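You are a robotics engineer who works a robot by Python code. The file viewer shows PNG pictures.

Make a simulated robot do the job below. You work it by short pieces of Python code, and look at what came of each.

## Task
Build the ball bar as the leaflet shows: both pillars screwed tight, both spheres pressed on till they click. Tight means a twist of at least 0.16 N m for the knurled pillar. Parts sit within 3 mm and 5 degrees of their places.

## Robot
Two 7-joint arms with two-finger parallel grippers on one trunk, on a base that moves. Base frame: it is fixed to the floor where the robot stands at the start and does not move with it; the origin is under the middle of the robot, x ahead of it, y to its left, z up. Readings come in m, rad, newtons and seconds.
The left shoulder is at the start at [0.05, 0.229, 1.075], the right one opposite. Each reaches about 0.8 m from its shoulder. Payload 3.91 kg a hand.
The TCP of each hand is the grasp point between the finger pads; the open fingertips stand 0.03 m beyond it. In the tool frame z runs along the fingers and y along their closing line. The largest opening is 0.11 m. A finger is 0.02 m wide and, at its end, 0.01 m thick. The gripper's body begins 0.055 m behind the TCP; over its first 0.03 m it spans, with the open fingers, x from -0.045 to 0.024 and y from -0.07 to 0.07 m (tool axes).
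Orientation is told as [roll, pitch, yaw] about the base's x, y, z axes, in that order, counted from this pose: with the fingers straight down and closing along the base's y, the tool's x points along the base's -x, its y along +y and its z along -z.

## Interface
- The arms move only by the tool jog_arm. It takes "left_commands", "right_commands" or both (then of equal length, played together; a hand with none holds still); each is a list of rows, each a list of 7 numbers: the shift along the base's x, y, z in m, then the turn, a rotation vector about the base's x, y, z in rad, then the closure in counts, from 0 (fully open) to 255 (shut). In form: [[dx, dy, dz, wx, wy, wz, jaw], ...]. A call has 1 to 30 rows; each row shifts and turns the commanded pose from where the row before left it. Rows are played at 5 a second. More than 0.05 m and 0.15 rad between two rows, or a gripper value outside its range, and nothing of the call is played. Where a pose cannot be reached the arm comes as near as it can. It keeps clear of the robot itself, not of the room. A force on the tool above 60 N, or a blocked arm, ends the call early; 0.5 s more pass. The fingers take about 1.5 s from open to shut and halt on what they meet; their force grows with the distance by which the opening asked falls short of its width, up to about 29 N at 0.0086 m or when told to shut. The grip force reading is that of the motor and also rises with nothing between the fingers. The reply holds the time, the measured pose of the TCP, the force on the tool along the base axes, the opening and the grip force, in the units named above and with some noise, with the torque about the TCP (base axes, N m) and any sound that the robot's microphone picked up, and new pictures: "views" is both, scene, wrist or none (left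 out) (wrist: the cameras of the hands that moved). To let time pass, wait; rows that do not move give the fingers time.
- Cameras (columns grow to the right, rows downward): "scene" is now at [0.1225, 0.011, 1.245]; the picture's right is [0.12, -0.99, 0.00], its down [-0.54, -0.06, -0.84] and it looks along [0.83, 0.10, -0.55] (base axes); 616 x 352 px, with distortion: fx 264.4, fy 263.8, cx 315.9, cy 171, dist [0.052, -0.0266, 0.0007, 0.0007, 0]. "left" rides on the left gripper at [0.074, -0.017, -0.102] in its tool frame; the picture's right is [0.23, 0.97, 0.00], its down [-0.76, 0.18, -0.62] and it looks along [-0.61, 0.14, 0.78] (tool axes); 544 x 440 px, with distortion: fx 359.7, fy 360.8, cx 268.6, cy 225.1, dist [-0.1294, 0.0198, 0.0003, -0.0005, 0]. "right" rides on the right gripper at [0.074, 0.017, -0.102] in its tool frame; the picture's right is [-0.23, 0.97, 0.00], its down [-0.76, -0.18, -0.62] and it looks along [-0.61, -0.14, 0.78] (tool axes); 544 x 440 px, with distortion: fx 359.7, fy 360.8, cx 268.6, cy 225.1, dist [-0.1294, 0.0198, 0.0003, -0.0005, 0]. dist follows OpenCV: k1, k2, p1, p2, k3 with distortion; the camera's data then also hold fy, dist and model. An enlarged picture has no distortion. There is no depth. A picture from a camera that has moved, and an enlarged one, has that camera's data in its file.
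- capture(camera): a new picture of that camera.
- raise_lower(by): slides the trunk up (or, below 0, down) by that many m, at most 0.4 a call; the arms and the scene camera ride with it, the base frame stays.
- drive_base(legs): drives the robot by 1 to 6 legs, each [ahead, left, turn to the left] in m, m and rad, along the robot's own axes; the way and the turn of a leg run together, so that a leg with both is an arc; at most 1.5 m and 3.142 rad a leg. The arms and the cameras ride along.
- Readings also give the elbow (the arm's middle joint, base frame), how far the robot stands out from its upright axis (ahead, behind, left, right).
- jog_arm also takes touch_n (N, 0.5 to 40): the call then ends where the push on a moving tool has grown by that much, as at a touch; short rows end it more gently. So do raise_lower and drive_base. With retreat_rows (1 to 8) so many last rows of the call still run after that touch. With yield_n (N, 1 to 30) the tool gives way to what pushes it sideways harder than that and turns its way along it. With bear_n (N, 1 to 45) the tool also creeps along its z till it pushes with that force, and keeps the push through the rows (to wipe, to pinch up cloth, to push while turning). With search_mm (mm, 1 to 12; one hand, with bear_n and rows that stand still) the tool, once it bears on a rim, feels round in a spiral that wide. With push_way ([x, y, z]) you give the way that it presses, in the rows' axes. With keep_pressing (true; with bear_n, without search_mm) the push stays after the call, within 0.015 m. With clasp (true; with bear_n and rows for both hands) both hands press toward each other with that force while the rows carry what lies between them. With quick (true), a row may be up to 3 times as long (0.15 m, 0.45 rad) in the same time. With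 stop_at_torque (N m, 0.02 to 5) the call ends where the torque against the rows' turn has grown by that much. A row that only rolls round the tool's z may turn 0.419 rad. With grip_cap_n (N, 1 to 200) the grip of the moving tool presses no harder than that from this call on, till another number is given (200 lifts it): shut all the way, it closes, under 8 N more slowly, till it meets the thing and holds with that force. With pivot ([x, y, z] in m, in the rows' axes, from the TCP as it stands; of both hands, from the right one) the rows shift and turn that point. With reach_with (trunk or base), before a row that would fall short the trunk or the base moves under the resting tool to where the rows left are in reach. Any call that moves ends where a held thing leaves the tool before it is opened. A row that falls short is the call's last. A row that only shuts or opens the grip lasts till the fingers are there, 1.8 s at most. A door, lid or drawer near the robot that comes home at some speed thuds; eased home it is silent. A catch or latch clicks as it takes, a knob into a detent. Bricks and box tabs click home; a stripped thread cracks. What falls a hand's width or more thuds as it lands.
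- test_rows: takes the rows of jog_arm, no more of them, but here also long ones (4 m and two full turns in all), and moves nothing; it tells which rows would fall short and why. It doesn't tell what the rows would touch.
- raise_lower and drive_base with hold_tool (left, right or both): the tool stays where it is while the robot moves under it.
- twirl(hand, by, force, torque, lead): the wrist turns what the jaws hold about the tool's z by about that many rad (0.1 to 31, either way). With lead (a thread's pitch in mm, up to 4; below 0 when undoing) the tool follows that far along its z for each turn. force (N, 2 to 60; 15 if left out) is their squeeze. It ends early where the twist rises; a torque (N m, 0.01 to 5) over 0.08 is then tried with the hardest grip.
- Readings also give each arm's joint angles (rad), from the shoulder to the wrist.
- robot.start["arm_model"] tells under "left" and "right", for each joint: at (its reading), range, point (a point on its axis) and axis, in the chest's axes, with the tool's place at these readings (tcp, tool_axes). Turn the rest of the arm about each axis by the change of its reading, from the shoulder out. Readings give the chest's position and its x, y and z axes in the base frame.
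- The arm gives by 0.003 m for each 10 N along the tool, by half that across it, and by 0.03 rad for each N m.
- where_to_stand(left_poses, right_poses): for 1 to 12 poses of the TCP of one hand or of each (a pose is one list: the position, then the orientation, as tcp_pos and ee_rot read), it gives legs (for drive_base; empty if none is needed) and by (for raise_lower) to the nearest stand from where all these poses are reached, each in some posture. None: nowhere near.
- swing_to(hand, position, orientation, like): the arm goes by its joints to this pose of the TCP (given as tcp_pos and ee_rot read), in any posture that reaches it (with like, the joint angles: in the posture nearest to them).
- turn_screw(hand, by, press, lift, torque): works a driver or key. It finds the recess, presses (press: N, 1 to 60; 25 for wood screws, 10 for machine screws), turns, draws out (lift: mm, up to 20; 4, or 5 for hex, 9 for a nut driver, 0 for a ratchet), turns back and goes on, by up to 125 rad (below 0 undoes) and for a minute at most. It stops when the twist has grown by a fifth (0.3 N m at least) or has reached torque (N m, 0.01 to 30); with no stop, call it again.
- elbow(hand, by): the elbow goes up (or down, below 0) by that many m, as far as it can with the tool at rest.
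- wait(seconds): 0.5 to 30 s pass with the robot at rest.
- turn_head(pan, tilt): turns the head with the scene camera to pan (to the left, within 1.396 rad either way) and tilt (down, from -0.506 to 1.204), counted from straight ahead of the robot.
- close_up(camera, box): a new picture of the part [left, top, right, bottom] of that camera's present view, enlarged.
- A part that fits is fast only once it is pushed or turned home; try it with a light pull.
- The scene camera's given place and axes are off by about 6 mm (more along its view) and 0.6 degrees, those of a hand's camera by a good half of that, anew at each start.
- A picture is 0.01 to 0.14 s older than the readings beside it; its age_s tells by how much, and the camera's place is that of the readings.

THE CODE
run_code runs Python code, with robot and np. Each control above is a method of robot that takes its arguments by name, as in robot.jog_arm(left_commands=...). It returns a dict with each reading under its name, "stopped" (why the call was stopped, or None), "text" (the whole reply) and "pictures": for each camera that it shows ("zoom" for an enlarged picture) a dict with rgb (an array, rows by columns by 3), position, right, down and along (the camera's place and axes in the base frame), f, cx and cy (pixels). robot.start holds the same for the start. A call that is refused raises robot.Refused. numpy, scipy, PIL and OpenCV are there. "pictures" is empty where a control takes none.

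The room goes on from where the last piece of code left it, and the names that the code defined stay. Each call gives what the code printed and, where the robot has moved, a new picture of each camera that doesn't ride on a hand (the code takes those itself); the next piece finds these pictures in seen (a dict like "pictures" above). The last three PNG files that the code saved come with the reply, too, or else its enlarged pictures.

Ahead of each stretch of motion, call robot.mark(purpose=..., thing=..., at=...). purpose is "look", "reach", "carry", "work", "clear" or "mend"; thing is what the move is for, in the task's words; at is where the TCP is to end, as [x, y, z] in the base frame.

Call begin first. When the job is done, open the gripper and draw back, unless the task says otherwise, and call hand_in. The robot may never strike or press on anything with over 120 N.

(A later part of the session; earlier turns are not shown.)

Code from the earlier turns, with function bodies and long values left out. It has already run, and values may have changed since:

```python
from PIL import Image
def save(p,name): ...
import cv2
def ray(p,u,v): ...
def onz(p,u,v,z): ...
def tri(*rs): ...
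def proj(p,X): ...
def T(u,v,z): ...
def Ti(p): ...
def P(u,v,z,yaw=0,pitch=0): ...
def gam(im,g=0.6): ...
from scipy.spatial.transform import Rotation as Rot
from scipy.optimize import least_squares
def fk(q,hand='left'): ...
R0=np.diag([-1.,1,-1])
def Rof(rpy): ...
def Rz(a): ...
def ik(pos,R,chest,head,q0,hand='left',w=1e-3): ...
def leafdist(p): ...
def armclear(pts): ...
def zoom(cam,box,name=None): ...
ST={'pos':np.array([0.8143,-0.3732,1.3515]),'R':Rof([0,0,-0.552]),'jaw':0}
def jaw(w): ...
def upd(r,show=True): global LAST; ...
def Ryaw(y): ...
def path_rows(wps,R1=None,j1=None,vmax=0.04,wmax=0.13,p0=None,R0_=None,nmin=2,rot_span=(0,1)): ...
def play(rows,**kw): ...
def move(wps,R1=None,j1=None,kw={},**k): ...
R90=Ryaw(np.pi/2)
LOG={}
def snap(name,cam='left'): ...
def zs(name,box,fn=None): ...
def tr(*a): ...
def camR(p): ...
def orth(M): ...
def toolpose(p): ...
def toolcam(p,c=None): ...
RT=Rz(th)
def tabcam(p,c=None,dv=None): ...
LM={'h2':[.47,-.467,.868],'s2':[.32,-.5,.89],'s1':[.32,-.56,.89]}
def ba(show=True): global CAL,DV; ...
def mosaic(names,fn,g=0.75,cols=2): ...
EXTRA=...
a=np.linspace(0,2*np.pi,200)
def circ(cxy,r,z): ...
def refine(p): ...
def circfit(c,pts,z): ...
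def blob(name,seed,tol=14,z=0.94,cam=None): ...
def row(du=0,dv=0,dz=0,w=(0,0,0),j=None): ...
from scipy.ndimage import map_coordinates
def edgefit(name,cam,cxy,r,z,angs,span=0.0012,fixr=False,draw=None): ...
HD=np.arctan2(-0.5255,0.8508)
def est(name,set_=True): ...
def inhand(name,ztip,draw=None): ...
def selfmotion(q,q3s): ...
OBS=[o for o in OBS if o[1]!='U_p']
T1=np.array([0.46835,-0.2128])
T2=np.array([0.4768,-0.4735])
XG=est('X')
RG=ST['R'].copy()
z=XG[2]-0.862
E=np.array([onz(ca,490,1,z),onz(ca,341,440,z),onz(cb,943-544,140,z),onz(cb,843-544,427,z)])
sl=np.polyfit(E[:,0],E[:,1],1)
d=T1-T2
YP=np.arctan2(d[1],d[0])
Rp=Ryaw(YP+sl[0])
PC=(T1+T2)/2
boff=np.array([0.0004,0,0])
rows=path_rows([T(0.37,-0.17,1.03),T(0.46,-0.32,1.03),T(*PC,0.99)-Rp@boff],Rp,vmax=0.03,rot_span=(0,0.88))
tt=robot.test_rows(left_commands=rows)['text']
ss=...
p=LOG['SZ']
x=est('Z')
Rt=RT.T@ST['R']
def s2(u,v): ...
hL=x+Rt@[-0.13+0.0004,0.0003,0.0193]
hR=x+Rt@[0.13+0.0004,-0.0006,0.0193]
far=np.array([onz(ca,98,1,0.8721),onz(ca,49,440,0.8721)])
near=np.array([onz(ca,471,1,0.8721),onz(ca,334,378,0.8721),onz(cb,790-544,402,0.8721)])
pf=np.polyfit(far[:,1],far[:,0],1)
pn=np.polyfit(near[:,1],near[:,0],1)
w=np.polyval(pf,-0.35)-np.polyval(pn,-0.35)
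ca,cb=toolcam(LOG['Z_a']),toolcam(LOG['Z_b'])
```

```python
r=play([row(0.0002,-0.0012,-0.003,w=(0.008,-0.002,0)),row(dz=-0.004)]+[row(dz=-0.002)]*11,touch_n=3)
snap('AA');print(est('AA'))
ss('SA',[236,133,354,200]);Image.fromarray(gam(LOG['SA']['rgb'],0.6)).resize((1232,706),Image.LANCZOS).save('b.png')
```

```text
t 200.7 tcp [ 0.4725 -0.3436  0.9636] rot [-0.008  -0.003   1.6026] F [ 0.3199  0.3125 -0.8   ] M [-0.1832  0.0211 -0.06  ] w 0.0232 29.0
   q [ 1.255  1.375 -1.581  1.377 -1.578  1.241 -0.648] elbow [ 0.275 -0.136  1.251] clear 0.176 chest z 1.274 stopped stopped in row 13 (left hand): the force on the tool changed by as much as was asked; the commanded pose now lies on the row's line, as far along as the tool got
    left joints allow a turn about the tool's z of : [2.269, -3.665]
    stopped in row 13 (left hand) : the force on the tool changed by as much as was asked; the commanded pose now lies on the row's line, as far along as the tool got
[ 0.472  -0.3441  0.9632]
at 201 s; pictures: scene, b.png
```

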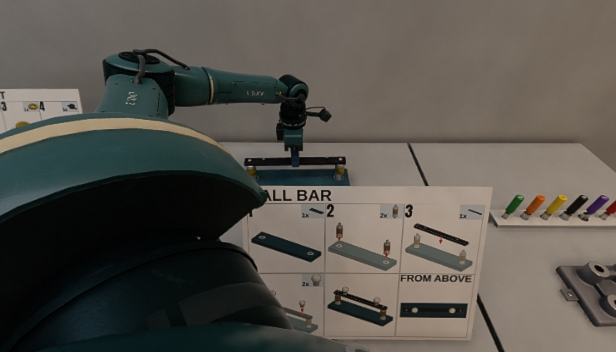

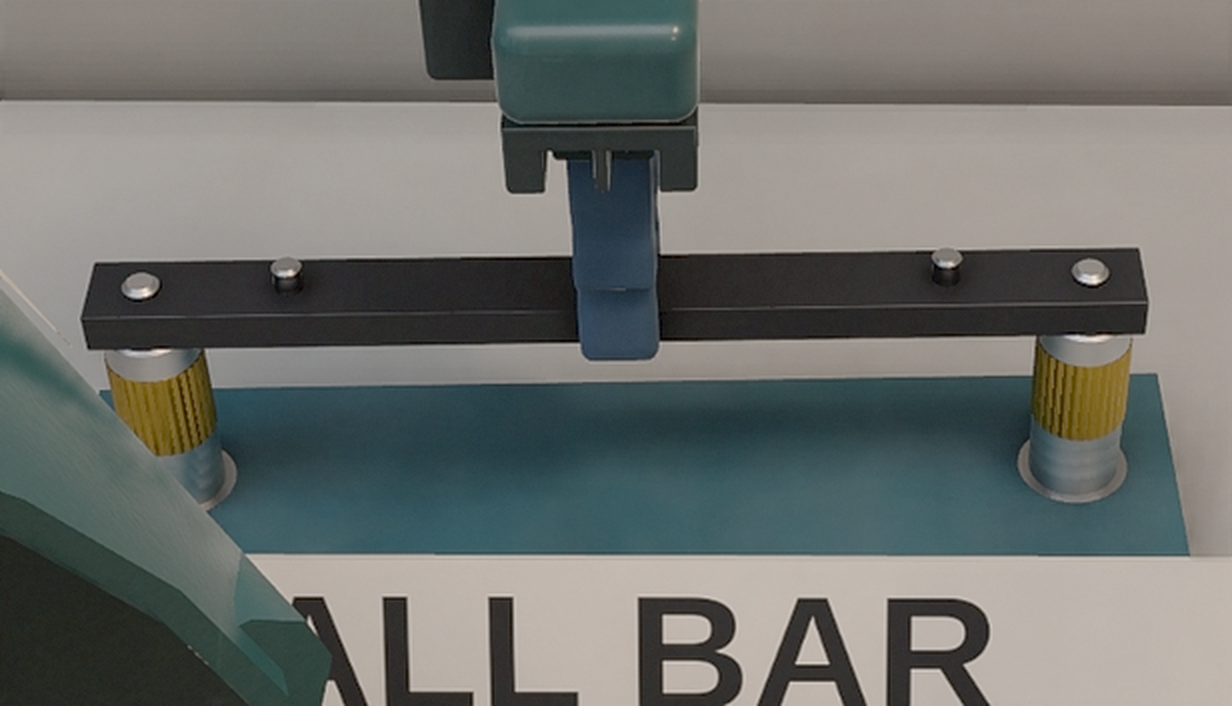

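```python
CH=np.array(LAST['chest position']);q=np.array(LAST['left_joint angles'])
S2p=LM['s2'].copy();S1p=LM['s1'].copy()
def sim(q,wps,R):
    p0=ST['pos'];m=1
    for w in wps:
        for s in np.linspace(0.2,1,5):
            q,e,pts=ik(p0+(w-p0)*s,R,CH,HD,q);m=min(m,armclear(pts))
        p0=w;print(q.round(2),Ti(pts[3]).round(3),round(m,3),round(e,4))
    return m
m=sim(q,[T(0.472,-0.344,1.025),T(*S2p[:2],1.0)],R90)
robot.mark(purpose='clear',thing='bar',at=list(T(0.472,-0.344,1.025)))
r=play([row(j=jaw(0.048)),row(dz=0.008,j=jaw(0.048)),row(dz=0.02,j=jaw(0.048)),row(dz=0.022,j=jaw(0.048)),row(dz=0.012,j=jaw(0.048))])
save(snap('AB'),'a.png');print(est('AB'));u,v=proj(tabcam(LOG['AB']),[0.469,-0.233,0.95])[0];zs('AB_s',[u-55,v-45,u+55,v+45]);mosaic(['AB_s'],'b.png',0.6,1)
ss('SB',[236,133,354,200])
if m>0.11:
    robot.mark(purpose='reach',thing='first sphere',at=list(T(*S2p[:2],0.903)))
    r=move([T(0.36,-0.465,1.025),T(*S2p[:2],0.985)],R90,vmax=0.035)
    save(snap('AC'),'c.png');print(est('AC'))
```

```text
[ 1.35  1.42 -1.5   1.43 -1.58  1.42 -0.68] [ 0.271 -0.125  1.261] 0.178 0.0
[ 1.24  1.14 -1.42  1.79 -1.74  1.45 -0.03] [ 0.296 -0.204  1.229] 0.143 0.0
t 202.6 tcp [ 0.473  -0.3433  1.026 ] rot [-0.008  -0.003   1.6026] F [-0.0073 -0.6324 -0.3   ] M [-0.016  -0.0156 -0.02  ] w 0.0485 0.1
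   q [ 1.347  1.426 -1.501  1.44  -1.592  1.414 -0.639] elbow [ 0.27  -0.124  1.26 ] clear 0.187 chest z 1.274 stopped None
    left joints allow a turn about the tool's z of : [2.269, -3.491]
[ 0.4732 -0.3433  1.026 ]
t 204.7 tcp [ 0.325  -0.5012  0.9853] rot [ 0.     -0.006   1.5776] F [-0.4287  1.2067 -0.3   ] M [ 0.0411 -0.0036  0.    ] w 0.0485 0.0
   q [ 1.302  1.126 -1.55   1.77  -1.728  1.382 -0.021] elbow [ 0.301 -0.207  1.235] clear 0.139 chest z 1.2738 stopped None
    left joints allow a turn about the tool's z of : [2.967, -2.967]
[ 0.325  -0.5011  0.9852]
at 205 s; pictures: scene, a.png, b.png, c.png
```

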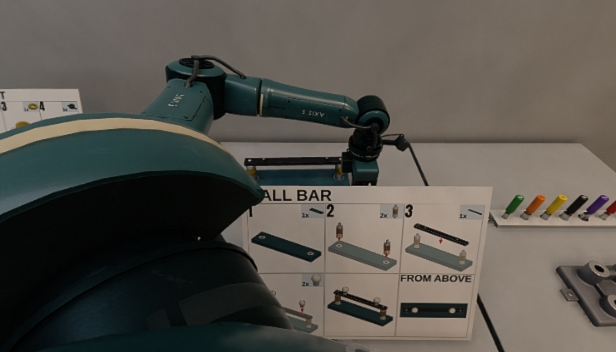

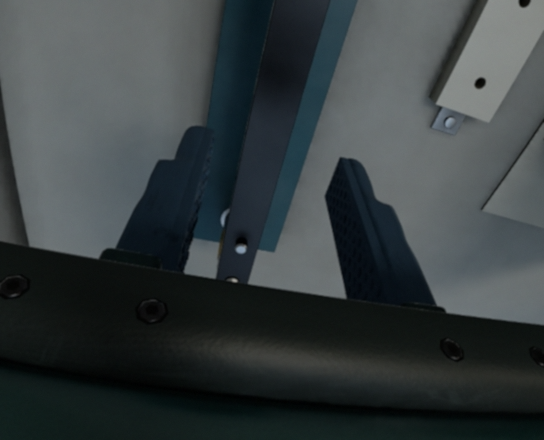

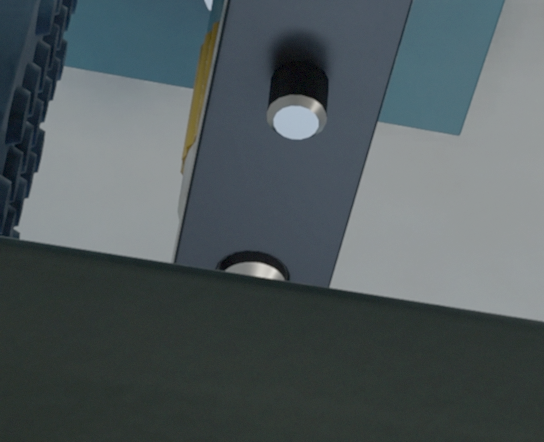

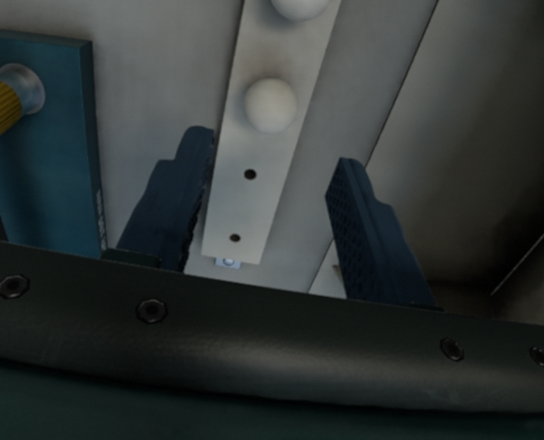

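```python
zs('AC_s',[220,65,320,145]);zs('AC_s1',[250,0,350,80]);zs('AC_h',[195,155,315,265])
def spherefit(name,cam,C,r=0.015,angs=np.radians(np.arange(0,360,4)),span=0.002,draw=None):
    im=cv2.GaussianBlur(gam(LOG[name]['rgb'],0.6).astype(float),(0,0),1.0);o=np.array(cam['position']);d=np.array(C)-o;D=np.linalg.norm(d);d/=D;al=np.arcsin(r/D)
    for it in range(3):
        e1=np.array(cam['right'])-d*(d@cam['right']);e1/=np.linalg.norm(e1);e2=np.cross(d,e1);Q=[];ss=np.linspace(-span,span,81)/D/(1+it)
        for an in angs:
            e=e1*np.cos(an)+e2*np.sin(an);uv=proj(cam,o+np.outer(np.cos(al+ss),d)+np.outer(np.sin(al+ss),e))
            if uv.min()<2 or uv[:,0].max()>im.shape[1]-3 or uv[:,1].max()>im.shape[0]-3: continue
            pr=np.array([map_coordinates(im[:,:,k],[uv[:,1],uv[:,0]],order=1) for k in range(3)]);g=np.linalg.norm(np.gradient(pr,axis=1),axis=0)
            i=g.argmax();w=np.clip(g-0.7*g[i],0,None)*(abs(np.arange(len(g))-i)<12);b_=al+(ss*w).sum()/w.sum();Q.append(np.cos(b_)*d+np.sin(b_)*e)
        Q=np.array(Q)
        def dd(x): v=d+x[0]*e1+x[1]*e2;return v/np.linalg.norm(v)
        s=least_squares(lambda x:(np.arccos(Q@dd(x))-x[2])*D*1e3,[0,0,al],loss='soft_l1',f_scale=0.05,x_scale=1e-3);d=dd(s.x);al=s.x[2]
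    if draw:
        oo=gam(LOG[name]['rgb'],0.7).copy()
        for u,v in proj(cam,o+np.cos(al)*d+np.sin(al)*(np.outer(np.cos(a),e1)+np.outer(np.sin(a),e2)))[::3]: cv2.circle(oo,(int(round(u)),int(round(v))),1,(255,0,0),-1)
        Image.fromarray(oo).save(draw)
    return o+d*r/np.sin(al),proj(cam,o+d)[0],round(float(np.median(abs(s.fun))),3)
f1=spherefit('AC_s',tabcam(LOG['AC_s']),S2p,draw='a.png');print(f1)
f2=spherefit('O_s',tabcam(LOG['O_s']),S2p,draw='b.png');print(f2)
f3=spherefit('M_s',tabcam(LOG['M_s']),S2p);print(f3)
f4=spherefit('O_s',tabcam(LOG['O_s']),S1p,angs=np.radians(np.arange(180,360,4)));print(f4)
f5=spherefit('AC_s1',tabcam(LOG['AC_s1']),S1p);print(f5)
OBS+=[('s2','AC_s',*f1[1]),('s2','O_s',*f2[1]),('s2','M_s',*f3[1]),('s1','O_s',*f4[1])];ba(False);print(LM['s2'],LM['s1'],est('AC'))
print('left stud',blob('AB_s',(296,122),40,0.9523))
m=sim(np.array(LAST['left_joint angles']),[T(*S2p[:2],0.903)],R90)
```

```text
(array([ 0.3255, -0.5007,  0.8923]), array([275.1597, 234.6033]), 0.019)
(array([ 0.3256, -0.5013,  0.8911]), array([ 62.3309, 153.0515]), 0.028)
(array([ 0.3262, -0.5034,  0.898 ]), array([240.8268,  28.5194]), 0.179)
(array([ 0.3259, -0.5616,  0.891 ]), array([170.0878, 377.8107]), 0.149)
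(array([ 0.3257, -0.5607,  0.8924]), array([277.6476, -67.9124]), 0.016)
[ 0.3254 -0.5012  0.8915] [ 0.3257 -0.561   0.8916] [ 0.3249 -0.5017  0.985 ]
left stud (array([297.4784, 120.8155]), array([ 0.4703, -0.2543]), np.float64(0.00608), np.float64(0.000377))
[ 1.16  1.06 -1.6   1.65 -1.82  1.2  -0.04] [ 0.295 -0.224  1.206] 0.114 0.0
at 205 s; pictures: a.png, b.png
```

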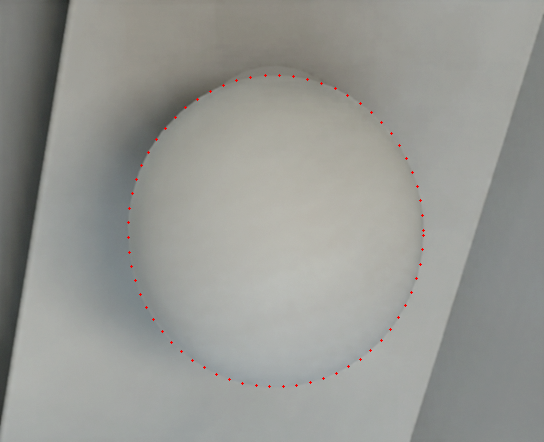

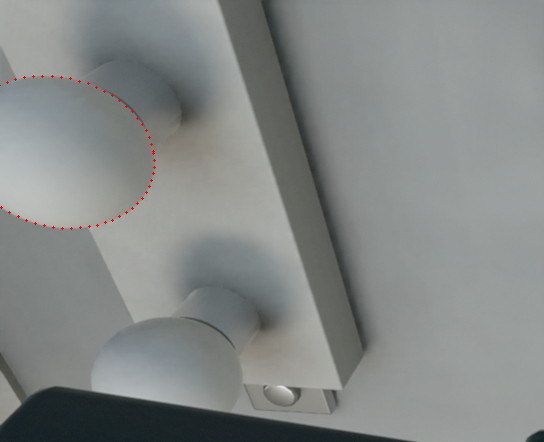

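```python
S2p=LM['s2'].copy();S1p=LM['s1'].copy();est('AC')
r=move([T(*S2p[:2],0.903)],R90,jaw(0.044),vmax=0.02)
save(snap('AD'),'a.png');print(est('AD'));zs('AD_s',[200,120,350,240])
f=spherefit('AD_s',toolcam(LOG['AD_s']),[0,0,0.0113],draw='b.png');print(f)
```

```text
t 206.4 tcp [ 0.3258 -0.5011  0.9022] rot [0.002  0.001  1.5686] F [0.0654 0.189  0.6   ] M [-0.0156  0.016   0.01  ] w 0.0453 0.2
   q [ 1.152  1.052 -1.595  1.646 -1.817  1.201 -0.045] elbow [ 0.296 -0.223  1.204] clear 0.114 chest z 1.2738 stopped None
    left joints allow a turn about the tool's z of : [2.967, -2.967]
[ 0.3257 -0.5013  0.9019]
(array([-0.0003,  0.0004,  0.0108]), array([268.8096, 264.576 ]), 0.037)
at 206 s; pictures: scene, a.png, b.png
```

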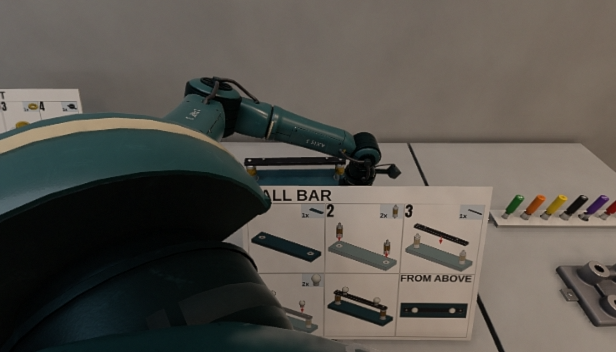

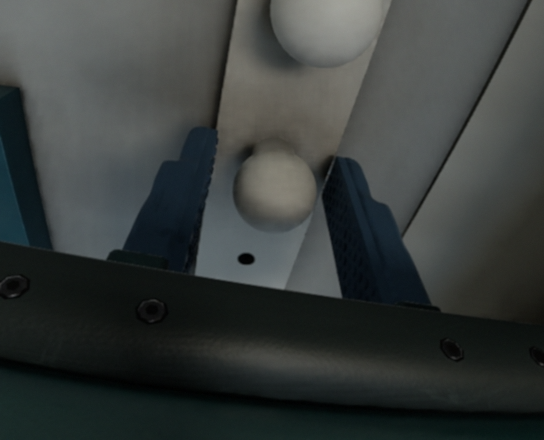

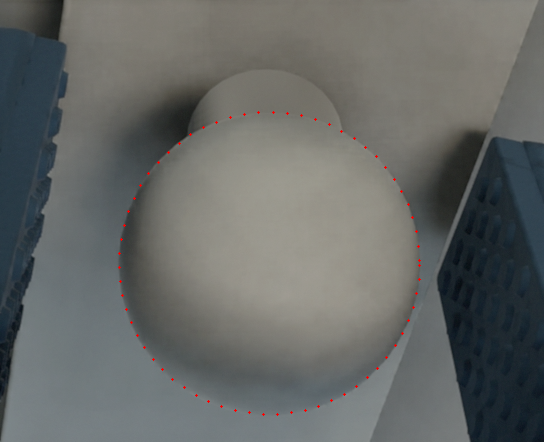

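```python
e0=edgefit('AD_s',toolcam(LOG['AD_s']),[-0.0003,0.0004],0.009,0.0362,np.radians(np.arange(-70,60,4)));print('stem before',e0)
r=play([row(-0.0003,0.0002,0,j=jaw(0.036)),row(j=255),row(j=255)])
zs('AE_s',[200,120,350,240]);print(est('AE_s'))
SL=np.array([0.470,-0.2535])
if 0.025<r['left_gripper_width']<0.033:
    robot.mark(purpose='carry',thing='first sphere',at=list(T(*SL,0.988)))
    up=[row(dz=0.004),row(dz=0.01),row(dz=0.02)];p0=ST['pos']+[0,0,0.034]
    r=play(up+path_rows([T(0.335,-0.49,1.02),T(0.44,-0.30,1.035),T(*SL,1.028)],R90,p0=p0,vmax=0.035))
    save(snap('AF'),'a.png');print(est('AF'));zs('AF_s',[200,120,350,240],'b.png');zs('AF_h',[222,85,322,165],'c.png')
```

```text
stem before (array([-0.0001,  0.0002]), np.float64(0.01799), 0.011, array([264.5043, 141.4217]))
t 207.5 tcp [ 0.3258 -0.501   0.9021] rot [0.002  0.001  1.5686] F [-0.4979  0.7015 -0.1   ] M [ 0.0058 -0.0443  0.01  ] w 0.0284 28.7
   q [ 1.152  1.054 -1.597  1.646 -1.817  1.199 -0.044] elbow [ 0.295 -0.224  1.206] clear 0.114 chest z 1.2738 stopped None
    left_mean force : [-0.18, -0.27, 0.01]
    right_mean force : [0.0, 0.14, -0.08]
    left joints allow a turn about the tool's z of : [2.967, -2.967]
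[ 0.3257 -0.5012  0.9018]
t 210.7 tcp [ 0.4699 -0.2523  1.0298] rot [0.002  0.003  1.5686] F [-0.5125 -0.5633 -0.5   ] M [-0.0004 -0.0316  0.    ] w 0.0284 28.7
   q [ 1.262  1.637 -1.461  1.48  -1.529  1.374 -0.846] elbow [ 0.238 -0.073  1.279] clear 0.215 chest z 1.2743 stopped None
    left joints allow a turn about the tool's z of : [2.094, -3.84]
[ 0.4695 -0.2521  1.0295]
at 211 s; pictures: scene, a.png, b.png, c.png
```

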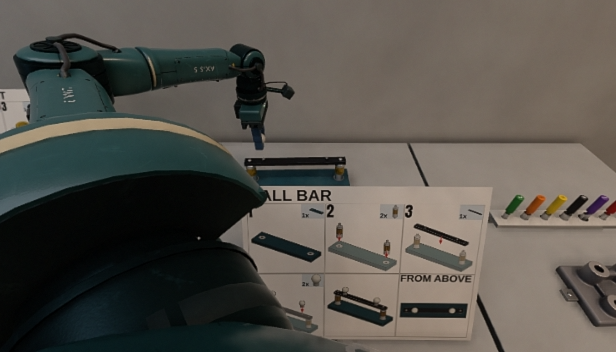

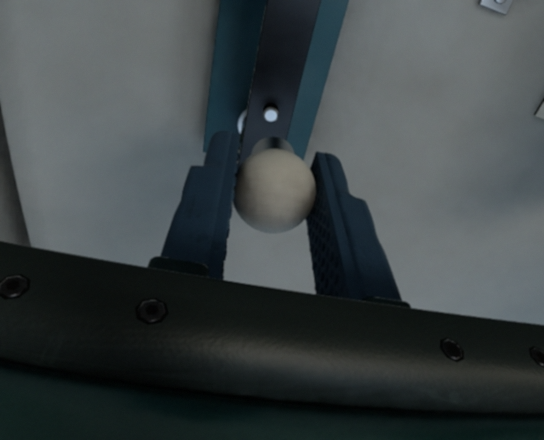

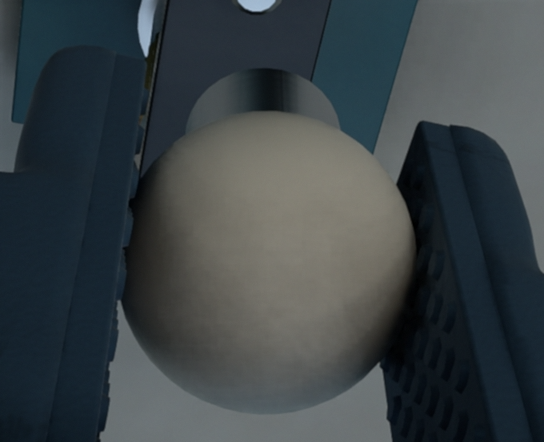

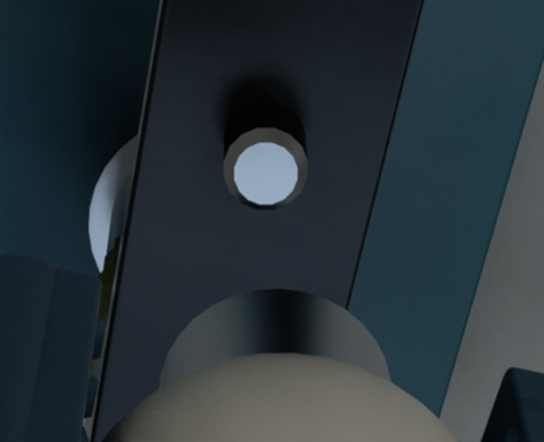

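```python
e0=edgefit('AF_s',toolcam(LOG['AF_s']),[0,0],0.009,0.0362,np.radians(np.arange(-70,60,4)));print('stem',e0)
b=blob('AF_h',(266,174),40,0.9523);print(b)
OBS+=[('SL','AF_h',*b[0]),('SL','AB_s',296,122.3)];LM['SL']=np.array([*SL,0.9523]);EXTRA.append(lambda lm,c:(lm['SL'][2]-lm['h1'][2]-0.08)/0.0005);ba(False)
print(LM['SL'],est('AF'));SL=LM['SL'][:2].copy()
off=np.array([*e0[0],0])
r=move([T(*SL,0.9523+0.0362+0.0035)-R90@off],R90,vmax=0.015)
zs('AG_h',[190,60,370,205],'a.png');print(est('AG_h'));zs('AG_b',[190,190,330,300],'b.png')
ss('SC',[215,130,318,189]);Image.fromarray(gam(LOG['SC']['rgb'],0.6)).resize((1232,706),Image.LANCZOS).save('c.png')
```

```text
stem (array([-0.0001, -0.0001]), np.float64(0.01808), 0.014, array([262.4634, 140.4268]))
(array([265.4358, 173.4167]), array([ 0.4699, -0.2538]), np.float64(0.00581), np.float64(3.1e-05))
[ 0.4701 -0.2538  0.9523] [ 0.4697 -0.2522  1.0294]
t 211.9 tcp [ 0.4682 -0.2548  0.9923] rot [-0.005   0.001   1.5686] F [ 0.0254 -0.5379 -1.1   ] M [ 0.0058 -0.0443  0.04  ] w 0.0284 28.6
   q [ 1.197  1.606 -1.513  1.456 -1.522  1.253 -0.841] elbow [ 0.242 -0.079  1.276] clear 0.21 chest z 1.2743 stopped None
    left joints allow a turn about the tool's z of : [2.094, -3.84]
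[ 0.4693 -0.2545  0.9926]
at 212 s; pictures: scene, a.png, b.png, c.png
```

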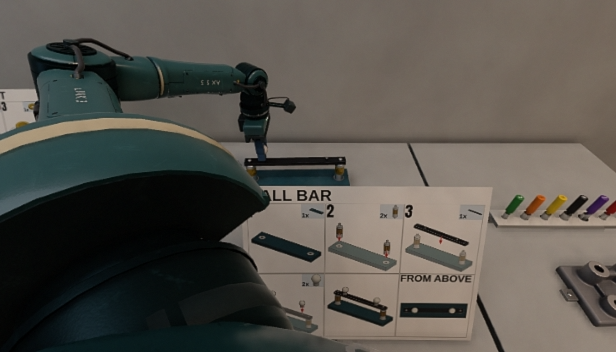

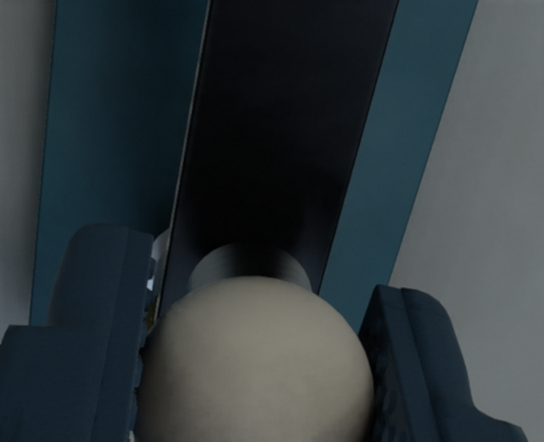

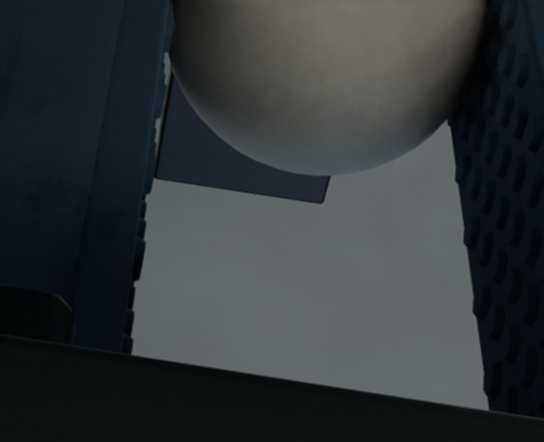

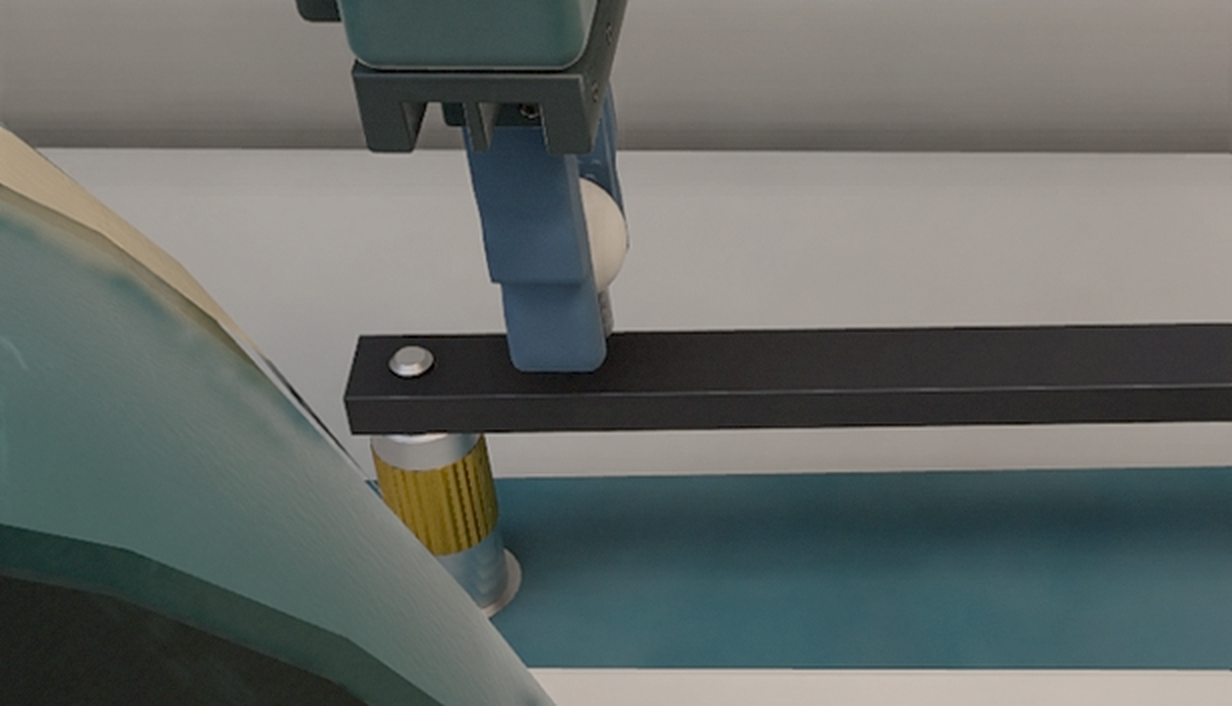

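```python
x=est('AG_h');Rt=RT.T@ST['R'];ca,cb=tabcam(LOG['AG_h']),tabcam(LOG['AG_b']);z=0.9443
E=np.array([onz(ca,210,1,z),onz(ca,399,1,z),onz(ca,166,270,z),onz(ca,320,291,z),onz(cb,156,179,z),onz(cb,324,204,z)]);print(E)
end=(E[4]+E[5])/2;print(np.linalg.norm(E[4]-E[5]));stud=end[:2]+0.0544*np.array([np.sin(0.033),-np.cos(0.033)]);sock=x+Rt@[-0.0001,-0.0001,0.0362];print(stud,sock,stud-sock[:2])
print([e[0]+0.033*(e[1]-stud[1]) for e in E])
```

```text
[[ 0.4828 -0.2889  0.9443]
 [ 0.4591 -0.2945  0.9443]
 [ 0.4813 -0.2504  0.9443]
 [ 0.4576 -0.2524  0.9443]
 [ 0.4799 -0.1985  0.9443]
 [ 0.4563 -0.1993  0.9443]]
0.023635408360075355
[ 0.4699 -0.2533] [ 0.4696 -0.2545  0.9564] [0.0003 0.0012]
[np.float64(0.4816528406469522), np.float64(0.4577163562523254), np.float64(0.48139095732249065), np.float64(0.45761810752650683), np.float64(0.4817332788825811), np.float64(0.4580852761149969)]
at 212 s; pictures: none, as the robot has not moved
```

```python
r=play([row(0.0002,0.0010,-0.001,w=(0.003,0,0)),row(dz=-0.002)]+[row(dz=-0.001)]*10,touch_n=3)
zs('AH_s',[200,120,350,240],'a.png');print(est('AH_s'));zs('AH_b',[190,190,330,300],'b.png')
print(edgefit('AH_s',toolcam(LOG['AH_s']),[0,0],0.009,0.0362,np.radians(np.arange(-70,60,4))),spherefit('AH_s',toolcam(LOG['AH_s']),[0,0,0.0108]))
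```

```text
t 215.0 tcp [ 0.4684 -0.2544  0.9813] rot [-0.004  -0.009   1.5686] F [-0.4761 -0.1526 -1.9   ] M [-0.012   0.0571 -0.03  ] w 0.0284 29.1
   q [ 1.176  1.588 -1.525  1.44  -1.524  1.229 -0.841] elbow [ 0.243 -0.082  1.273] clear 0.207 chest z 1.2742 stopped stopped in row 12 (left hand): the force on the tool changed by as much as was asked; the commanded pose now lies on the row's line, as far along as the tool got
    left joints allow a turn about the tool's z of : [2.094, -3.84]
    heard : snap
    stopped in row 12 (left hand) : the force on the tool changed by as much as was asked; the commanded pose now lies on the row's line, as far along as the tool got
[ 0.4697 -0.254   0.9808]
(array([ 0.0013, -0.0003]), np.float64(0.01684), 0.205, array([262.9192, 129.3373])) (array([ 0.    , -0.    ,  0.0103]), array([265.2132, 263.6933]), 0.042)
at 215 s; pictures: scene, a.png, b.png
```

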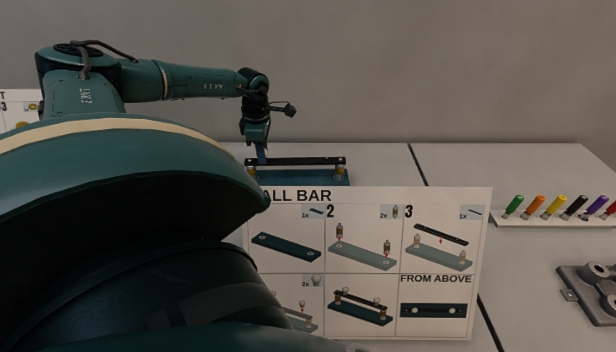

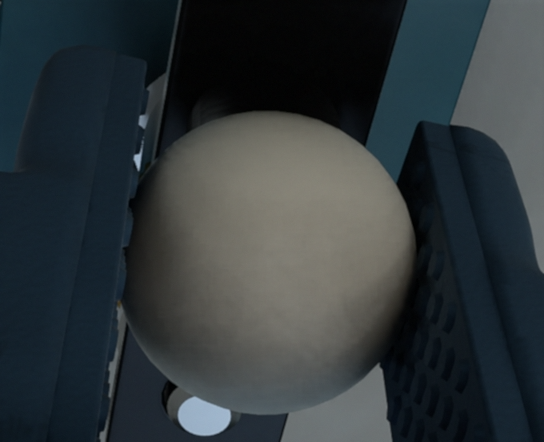

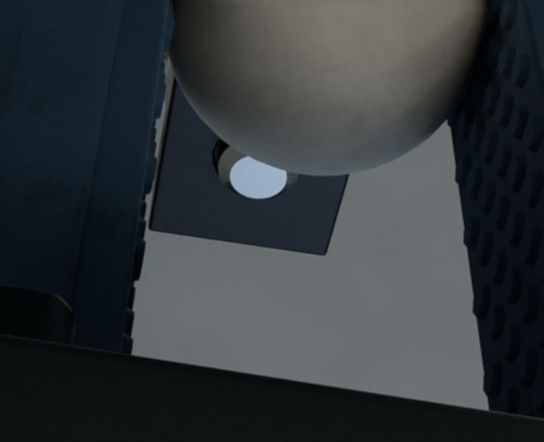

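```python
robot.mark(purpose='work',thing='first sphere',at=list(T(*SL,0.9805)))
r=play([row()]*4,bear_n=10)
zs('AI_b',[190,190,330,300]);print(est('AI_b'));ss('SD',[215,130,318,189])
```

```text
t 215.9 tcp [ 0.4684 -0.2544  0.9812] rot [-0.003  -0.006   1.5706] F [-1.9807  1.0034  9.7   ] M [0.008  0.1454 0.    ] w 0.0284 29.2
   q [ 1.173  1.585 -1.524  1.435 -1.522  1.227 -0.843] elbow [ 0.248 -0.084  1.272] clear 0.21 chest z 1.2764 stopped None
    left_mean force : [-1.97, 0.63, 7.38]
    right_mean force : [0.09, 0.15, 0.11]
    left joints allow a turn about the tool's z of : [2.094, -3.84]
[ 0.4696 -0.254   0.9807]
at 216 s; pictures: scene, 235_zoom.png, 236_zoom.png
```

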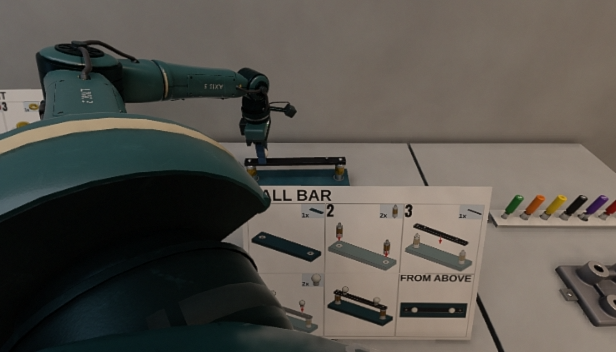

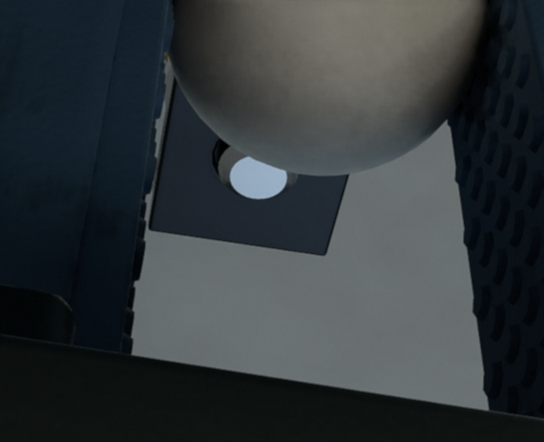

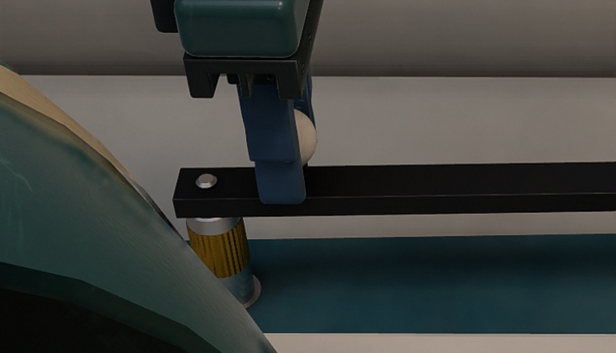

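```python
r=play([row(dz=0.002),row(dz=0.002),row(),row()])
zs('AJ_b',[190,190,330,300]);print(est('AJ_b'));mosaic(['AI_b','AJ_b'],'a.png',0.6)
```

```text
t 216.8 tcp [ 0.4684 -0.2544  0.9813] rot [-0.003  -0.007   1.5686] F [0.4508 0.6905 1.6   ] M [ 0.0007  0.0632 -0.02  ] w 0.0284 29.1
   q [ 1.173  1.588 -1.522  1.44  -1.524  1.227 -0.841] elbow [ 0.243 -0.083  1.273] clear 0.208 chest z 1.2749 stopped None
    left_mean force : [-1.16, 1.04, 1.83]
    right_mean force : [0.32, -0.41, -0.13]
    left joints allow a turn about the tool's z of : [2.094, -3.84]
[ 0.4696 -0.254   0.9808]
at 217 s; pictures: scene, a.png
```

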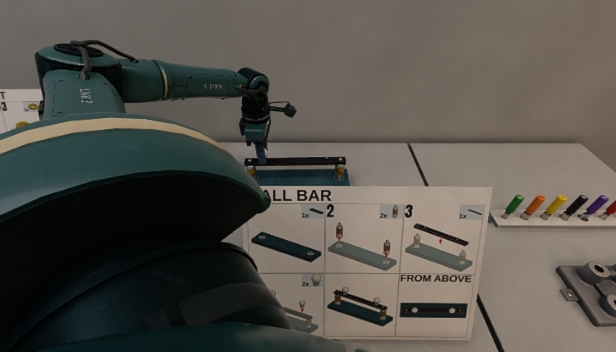

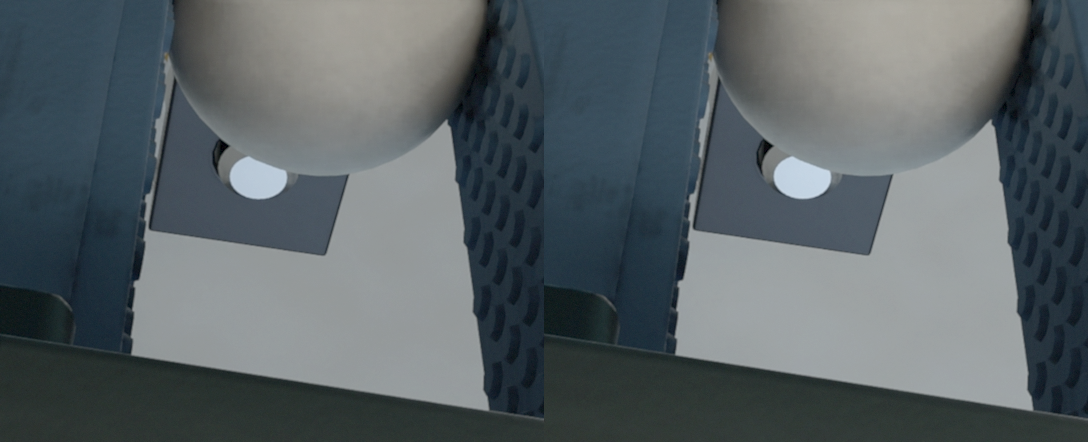

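```python
r=play([row(dz=0.0015),row(dz=0.0015),row(),row()])
zs('AJ_b',[190,190,330,300]);print(est('AJ_b'));mosaic(['AI_b','AJ_b'],'a.png',0.6)
```

```text
t 217.7 tcp [ 0.4692 -0.2535  0.9824] rot [-0.006  -0.01    1.5686] F [-0.2654 -1.0722 -1.8   ] M [ 0.0821 -0.0073  0.    ] w 0.0284 29.2
   q [ 1.175  1.59  -1.518  1.443 -1.529  1.234 -0.838] elbow [ 0.246 -0.076  1.268] clear 0.208 chest z 1.2749 stopped None
    left_mean force : [0.2, -0.04, -1.59]
    right_mean force : [-0.14, 0.11, 0.08]
    left joints allow a turn about the tool's z of : [2.094, -3.84]
[ 0.4692 -0.2536  0.982 ]
at 218 s; pictures: scene, a.png
```

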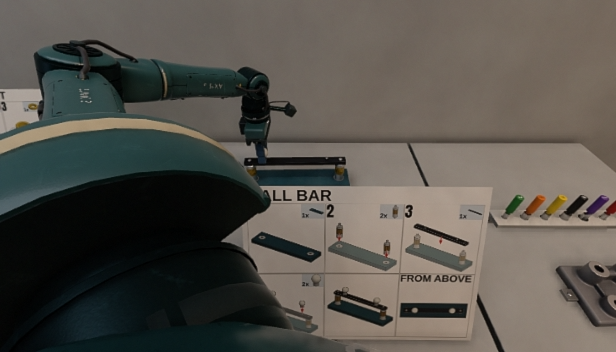

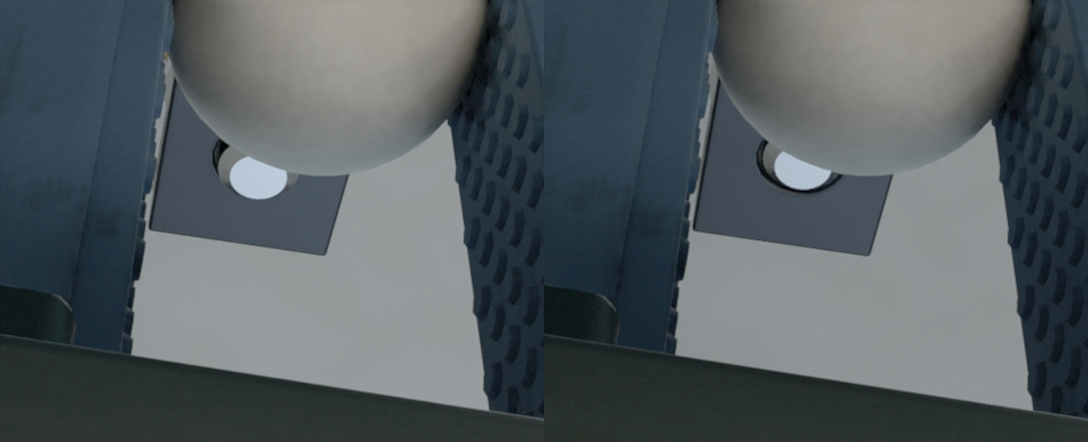

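```python
m=sim(np.array(LAST['left_joint angles']),[T(*SL,1.04),T(*S1p[:2],0.985)],R90)
sim(np.array(LAST['left_joint angles']),[T(*SL,1.04),T(*S1p[:2],0.985),T(*S1p[:2],0.903),T(*S1p[:2],1.02),T(0.476,-0.434,1.03),T(0.476,-0.434,0.98)],R90)
r=play([row(dz=-0.0025),row()])
robot.mark(purpose='clear',thing='first sphere',at=list(T(*SL,1.04)))
J=jaw(0.048)
r=play([row(j=J),row(dz=0.008,j=J),row(dz=0.02,j=J),row(dz=0.02,j=J),row(dz=0.011,j=J)])
save(snap('AK'),'a.png');print(est('AK'));zs('AK_s',[200,80,350,200]);print(spherefit('AK_s',tabcam(LOG['AK_s']),[*SL,0.970]))
if m>0.11:
    robot.mark(purpose='reach',thing='second sphere',at=list(T(*S1p[:2],0.903)))
    r=move([T(0.355,-0.50,1.035),T(*S1p[:2],0.985)],R90,vmax=0.04)
    save(snap('AL'),'b.png');print(est('AL'));zs('AL_s',[220,65,320,145])
    f1=spherefit('AL_s',tabcam(LOG['AL_s']),S1p);print(f1)
    ss('SE',[236,133,354,200]);Image.fromarray(gam(LOG['SE']['rgb'],0.6)).resize((1232,706),Image.LANCZOS).save('c.png')
    sim(np.array(LAST['left_joint angles']),[T(*S1p[:2],0.903)],R90)
```

```text
[ 1.18  1.64 -1.35  1.48 -1.53  1.4  -0.84] [ 0.236 -0.072  1.279] 0.21 0.0
[ 1.23  0.94 -1.4   1.6  -1.78  1.47 -0.02] [ 0.299 -0.264  1.21 ] 0.121 0.0
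[ 1.18  1.64 -1.35  1.48 -1.53  1.4  -0.84] [ 0.236 -0.072  1.279] 0.21 0.0
[ 1.23  0.94 -1.4   1.6  -1.78  1.47 -0.02] [ 0.299 -0.264  1.21 ] 0.121 0.0
[ 1.08  0.87 -1.43  1.48 -1.87  1.31 -0.06] [ 0.289 -0.274  1.175] 0.092 0.0
[ 1.29  0.95 -1.39  1.63 -1.73  1.54 -0.01] [ 0.302 -0.262  1.224] 0.092 0.0
[ 1.31  1.18 -1.37  1.29 -1.66  1.5  -0.58] [ 0.295 -0.195  1.242] 0.092 0.0
[ 1.22  1.15 -1.39  1.24 -1.66  1.39 -0.59] [ 0.295 -0.201  1.227] 0.092 0.0
t 218.2 tcp [ 0.4706 -0.2532  0.9804] rot [-0.003  -0.005   1.5686] F [-1.7046  0.2728  0.7   ] M [-0.0149  0.0792 -0.01  ] w 0.0284 28.7
   q [ 1.171  1.587 -1.52   1.435 -1.52   1.229 -0.845] elbow [ 0.245 -0.081  1.271] clear 0.208 chest z 1.275 stopped None
    left joints allow a turn about the tool's z of : [2.094, -3.84]
t 220.1 tcp [ 0.4697 -0.2523  1.0404] rot [-0.003  -0.005   1.5686] F [ 1.1049 -0.1709  0.1   ] M [ 0.0029 -0.0222  0.    ] w 0.0475 0.1
   q [ 1.236  1.637 -1.407  1.485 -1.539  1.405 -0.838] elbow [ 0.238 -0.071  1.28 ] clear 0.216 chest z 1.275 stopped None
    left joints allow a turn about the tool's z of : [2.094, -3.84]
[ 0.4704 -0.2525  1.0399]
(array([ 0.4708, -0.2533,  0.9709]), array([263.2171, 165.0869]), 0.022)
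t 222.5 tcp [ 0.3236 -0.5619  0.9835] rot [ 0.     -0.001   1.5676] F [-0.1382 -1.0104  0.1   ] M [ 0.0287  0.0218 -0.02  ] w 0.0475 0.0
   q [ 1.248  0.934 -1.438  1.602 -1.768  1.449 -0.017] elbow [ 0.299 -0.268  1.212] clear 0.124 chest z 1.2747 stopped None
    left joints allow a turn about the tool's z of : [2.967, -2.967]
[ 0.3244 -0.562   0.9835]
(array([ 0.3259, -0.5609,  0.892 ]), array([268.5142, 249.4559]), 0.02)
[ 1.1   0.87 -1.45  1.48 -1.85  1.3  -0.06] [ 0.29  -0.275  1.178] 0.095 0.0
at 222 s; pictures: scene, a.png, b.png, c.png
```

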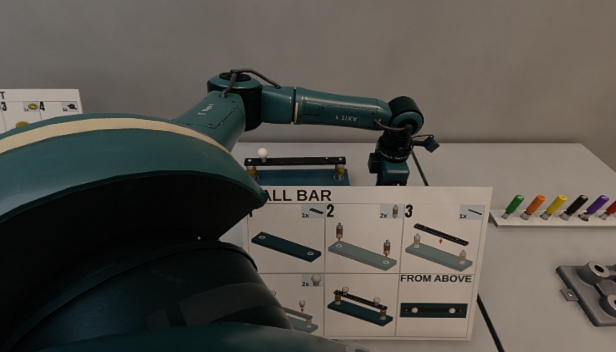

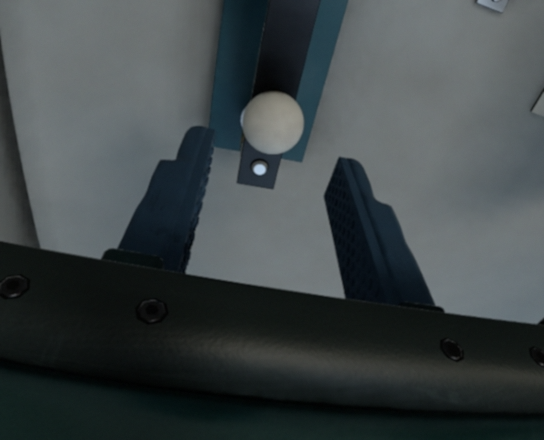

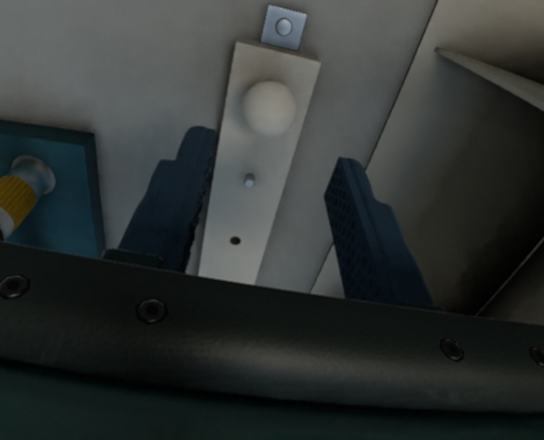

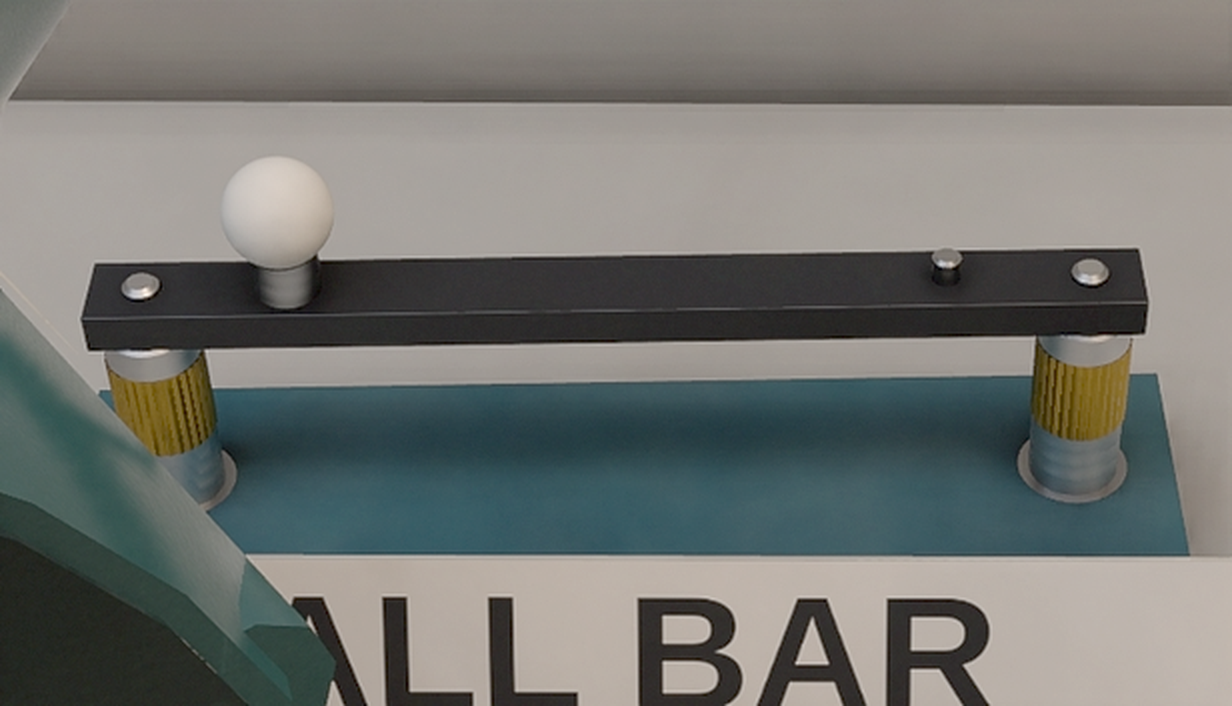

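```python
OBS+=[('s1','AL_s',*f1[1])]
r=upd(robot.elbow(hand='left',by=0.06))
zs('AM_s',[220,65,320,145]);f1=spherefit('AM_s',tabcam(LOG['AM_s']),S1p);print(f1)
if f1[2]<0.08:
    OBS+=[('s1','AM_s',*f1[1])];ba(False);S1p=LM['s1'].copy();print(S1p,est('AM_s'))
    r=move([T(*S1p[:2],0.9025)],R90,jaw(0.044),vmax=0.02)
    save(snap('AN'),'a.png');print(est('AN'));zs('AN_s',[200,120,350,240])
    f=spherefit('AN_s',toolcam(LOG['AN_s']),[0,0,0.011],draw='b.png');print(f)
```

```text
t 223.7 tcp [ 0.3256 -0.5609  0.9848] rot [0.     0.001  1.5676] F [0.3235 0.6287 0.1   ] M [-0.0094  0.0033 -0.05  ] w 0.0475 0.0
   q [ 1.574  0.916 -1.895  1.604 -1.583  1.248  0.003] elbow [ 0.306 -0.278  1.271] clear 0.138 chest z 1.2746 stopped None
(array([ 0.3257, -0.5598,  0.892 ]), array([274.0738, 247.1998]), 0.021)
[ 0.3258 -0.5608  0.8919] [ 0.3252 -0.5614  0.984 ]
t 225.2 tcp [ 0.325  -0.5616  0.9029] rot [ 0.     -0.003   1.5676] F [ 0.0908 -0.3489 -0.9   ] M [ 0.0094 -0.0033 -0.03  ] w 0.0444 0.0
   q [ 1.422  0.838 -1.948  1.475 -1.634  1.079 -0.012] elbow [ 0.301 -0.299  1.235] clear 0.118 chest z 1.2753 stopped None
    left joints allow a turn about the tool's z of : [2.967, -2.967]
[ 0.3254 -0.5619  0.9027]
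(array([-0.0005, -0.0004,  0.0109]), array([260.8331, 263.5929]), 0.033)
at 225 s; pictures: scene, a.png, b.png
```

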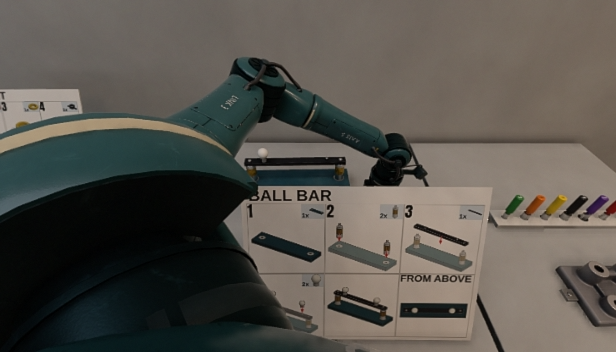

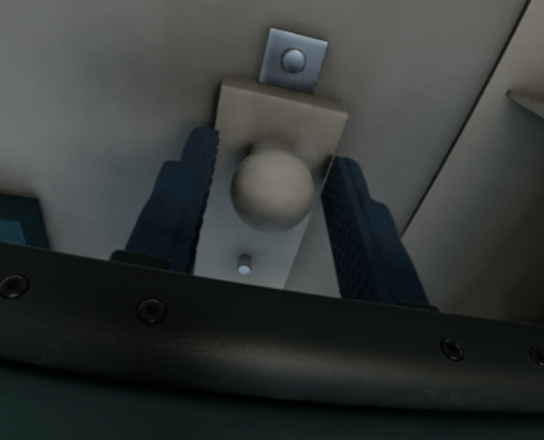

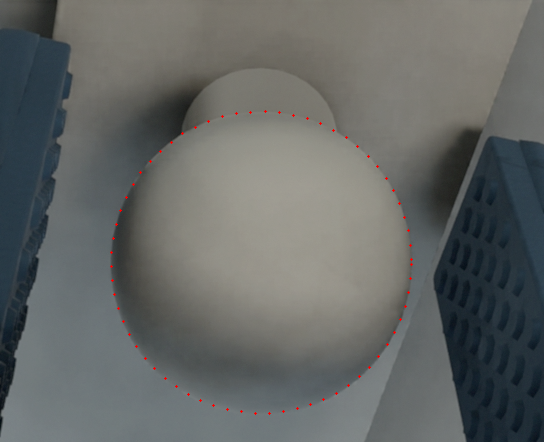

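```python
r=play([row(0.0004,0.0004,0,j=jaw(0.036)),row(j=255),row(j=255)])
zs('AO_s',[200,120,350,240]);print(est('AO_s'))
SR=SL+0.18*np.array([np.sin(0.033),-np.cos(0.033)])
if 0.025<r['left_gripper_width']<0.033:
    robot.mark(purpose='carry',thing='second sphere',at=list(T(*SR,0.988)))
    up=[row(dz=0.004),row(dz=0.01),row(dz=0.02)];p0=ST['pos']+[0,0,0.034]
    r=play(up+path_rows([T(0.335,-0.553,1.02),T(0.44,-0.465,1.035),T(*SR,1.028)],R90,p0=p0,vmax=0.035))
    save(snap('AP'),'a.png');print(est('AP'));zs('AP_s',[200,120,350,240],'b.png');zs('AP_h',[222,85,322,165],'c.png');zs('AP_hold',[430,0,544,200])
```

```text
t 226.3 tcp [ 0.325  -0.5617  0.9029] rot [ 0.     -0.003   1.5676] F [ 0.378  -0.1309  0.3   ] M [-0.0218  0.0287  0.01  ] w 0.0285 28.7
   q [ 1.422  0.836 -1.948  1.475 -1.634  1.079 -0.012] elbow [ 0.301 -0.299  1.235] clear 0.117 chest z 1.2753 stopped None
    left_mean force : [0.55, 0.15, 0.27]
    right_mean force : [-0.22, 0.47, 0.11]
    left joints allow a turn about the tool's z of : [2.967, -2.967]
[ 0.3254 -0.562   0.9027]
t 229.1 tcp [ 0.4767 -0.433   1.028 ] rot [-0.003   0.003   1.5766] F [ 0.0618 -0.1272 -0.8   ] M [ 0.0156 -0.016   0.04  ] w 0.0285 29.3
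   q [ 1.639  1.171 -1.864  1.288 -1.48   1.356 -0.576] elbow [ 0.297 -0.194  1.279] clear 0.177 chest z 1.2751 stopped None
    left joints allow a turn about the tool's z of : [2.443, -3.491]
[ 0.4766 -0.4324  1.0273]
at 229 s; pictures: scene, a.png, b.png, c.png
```

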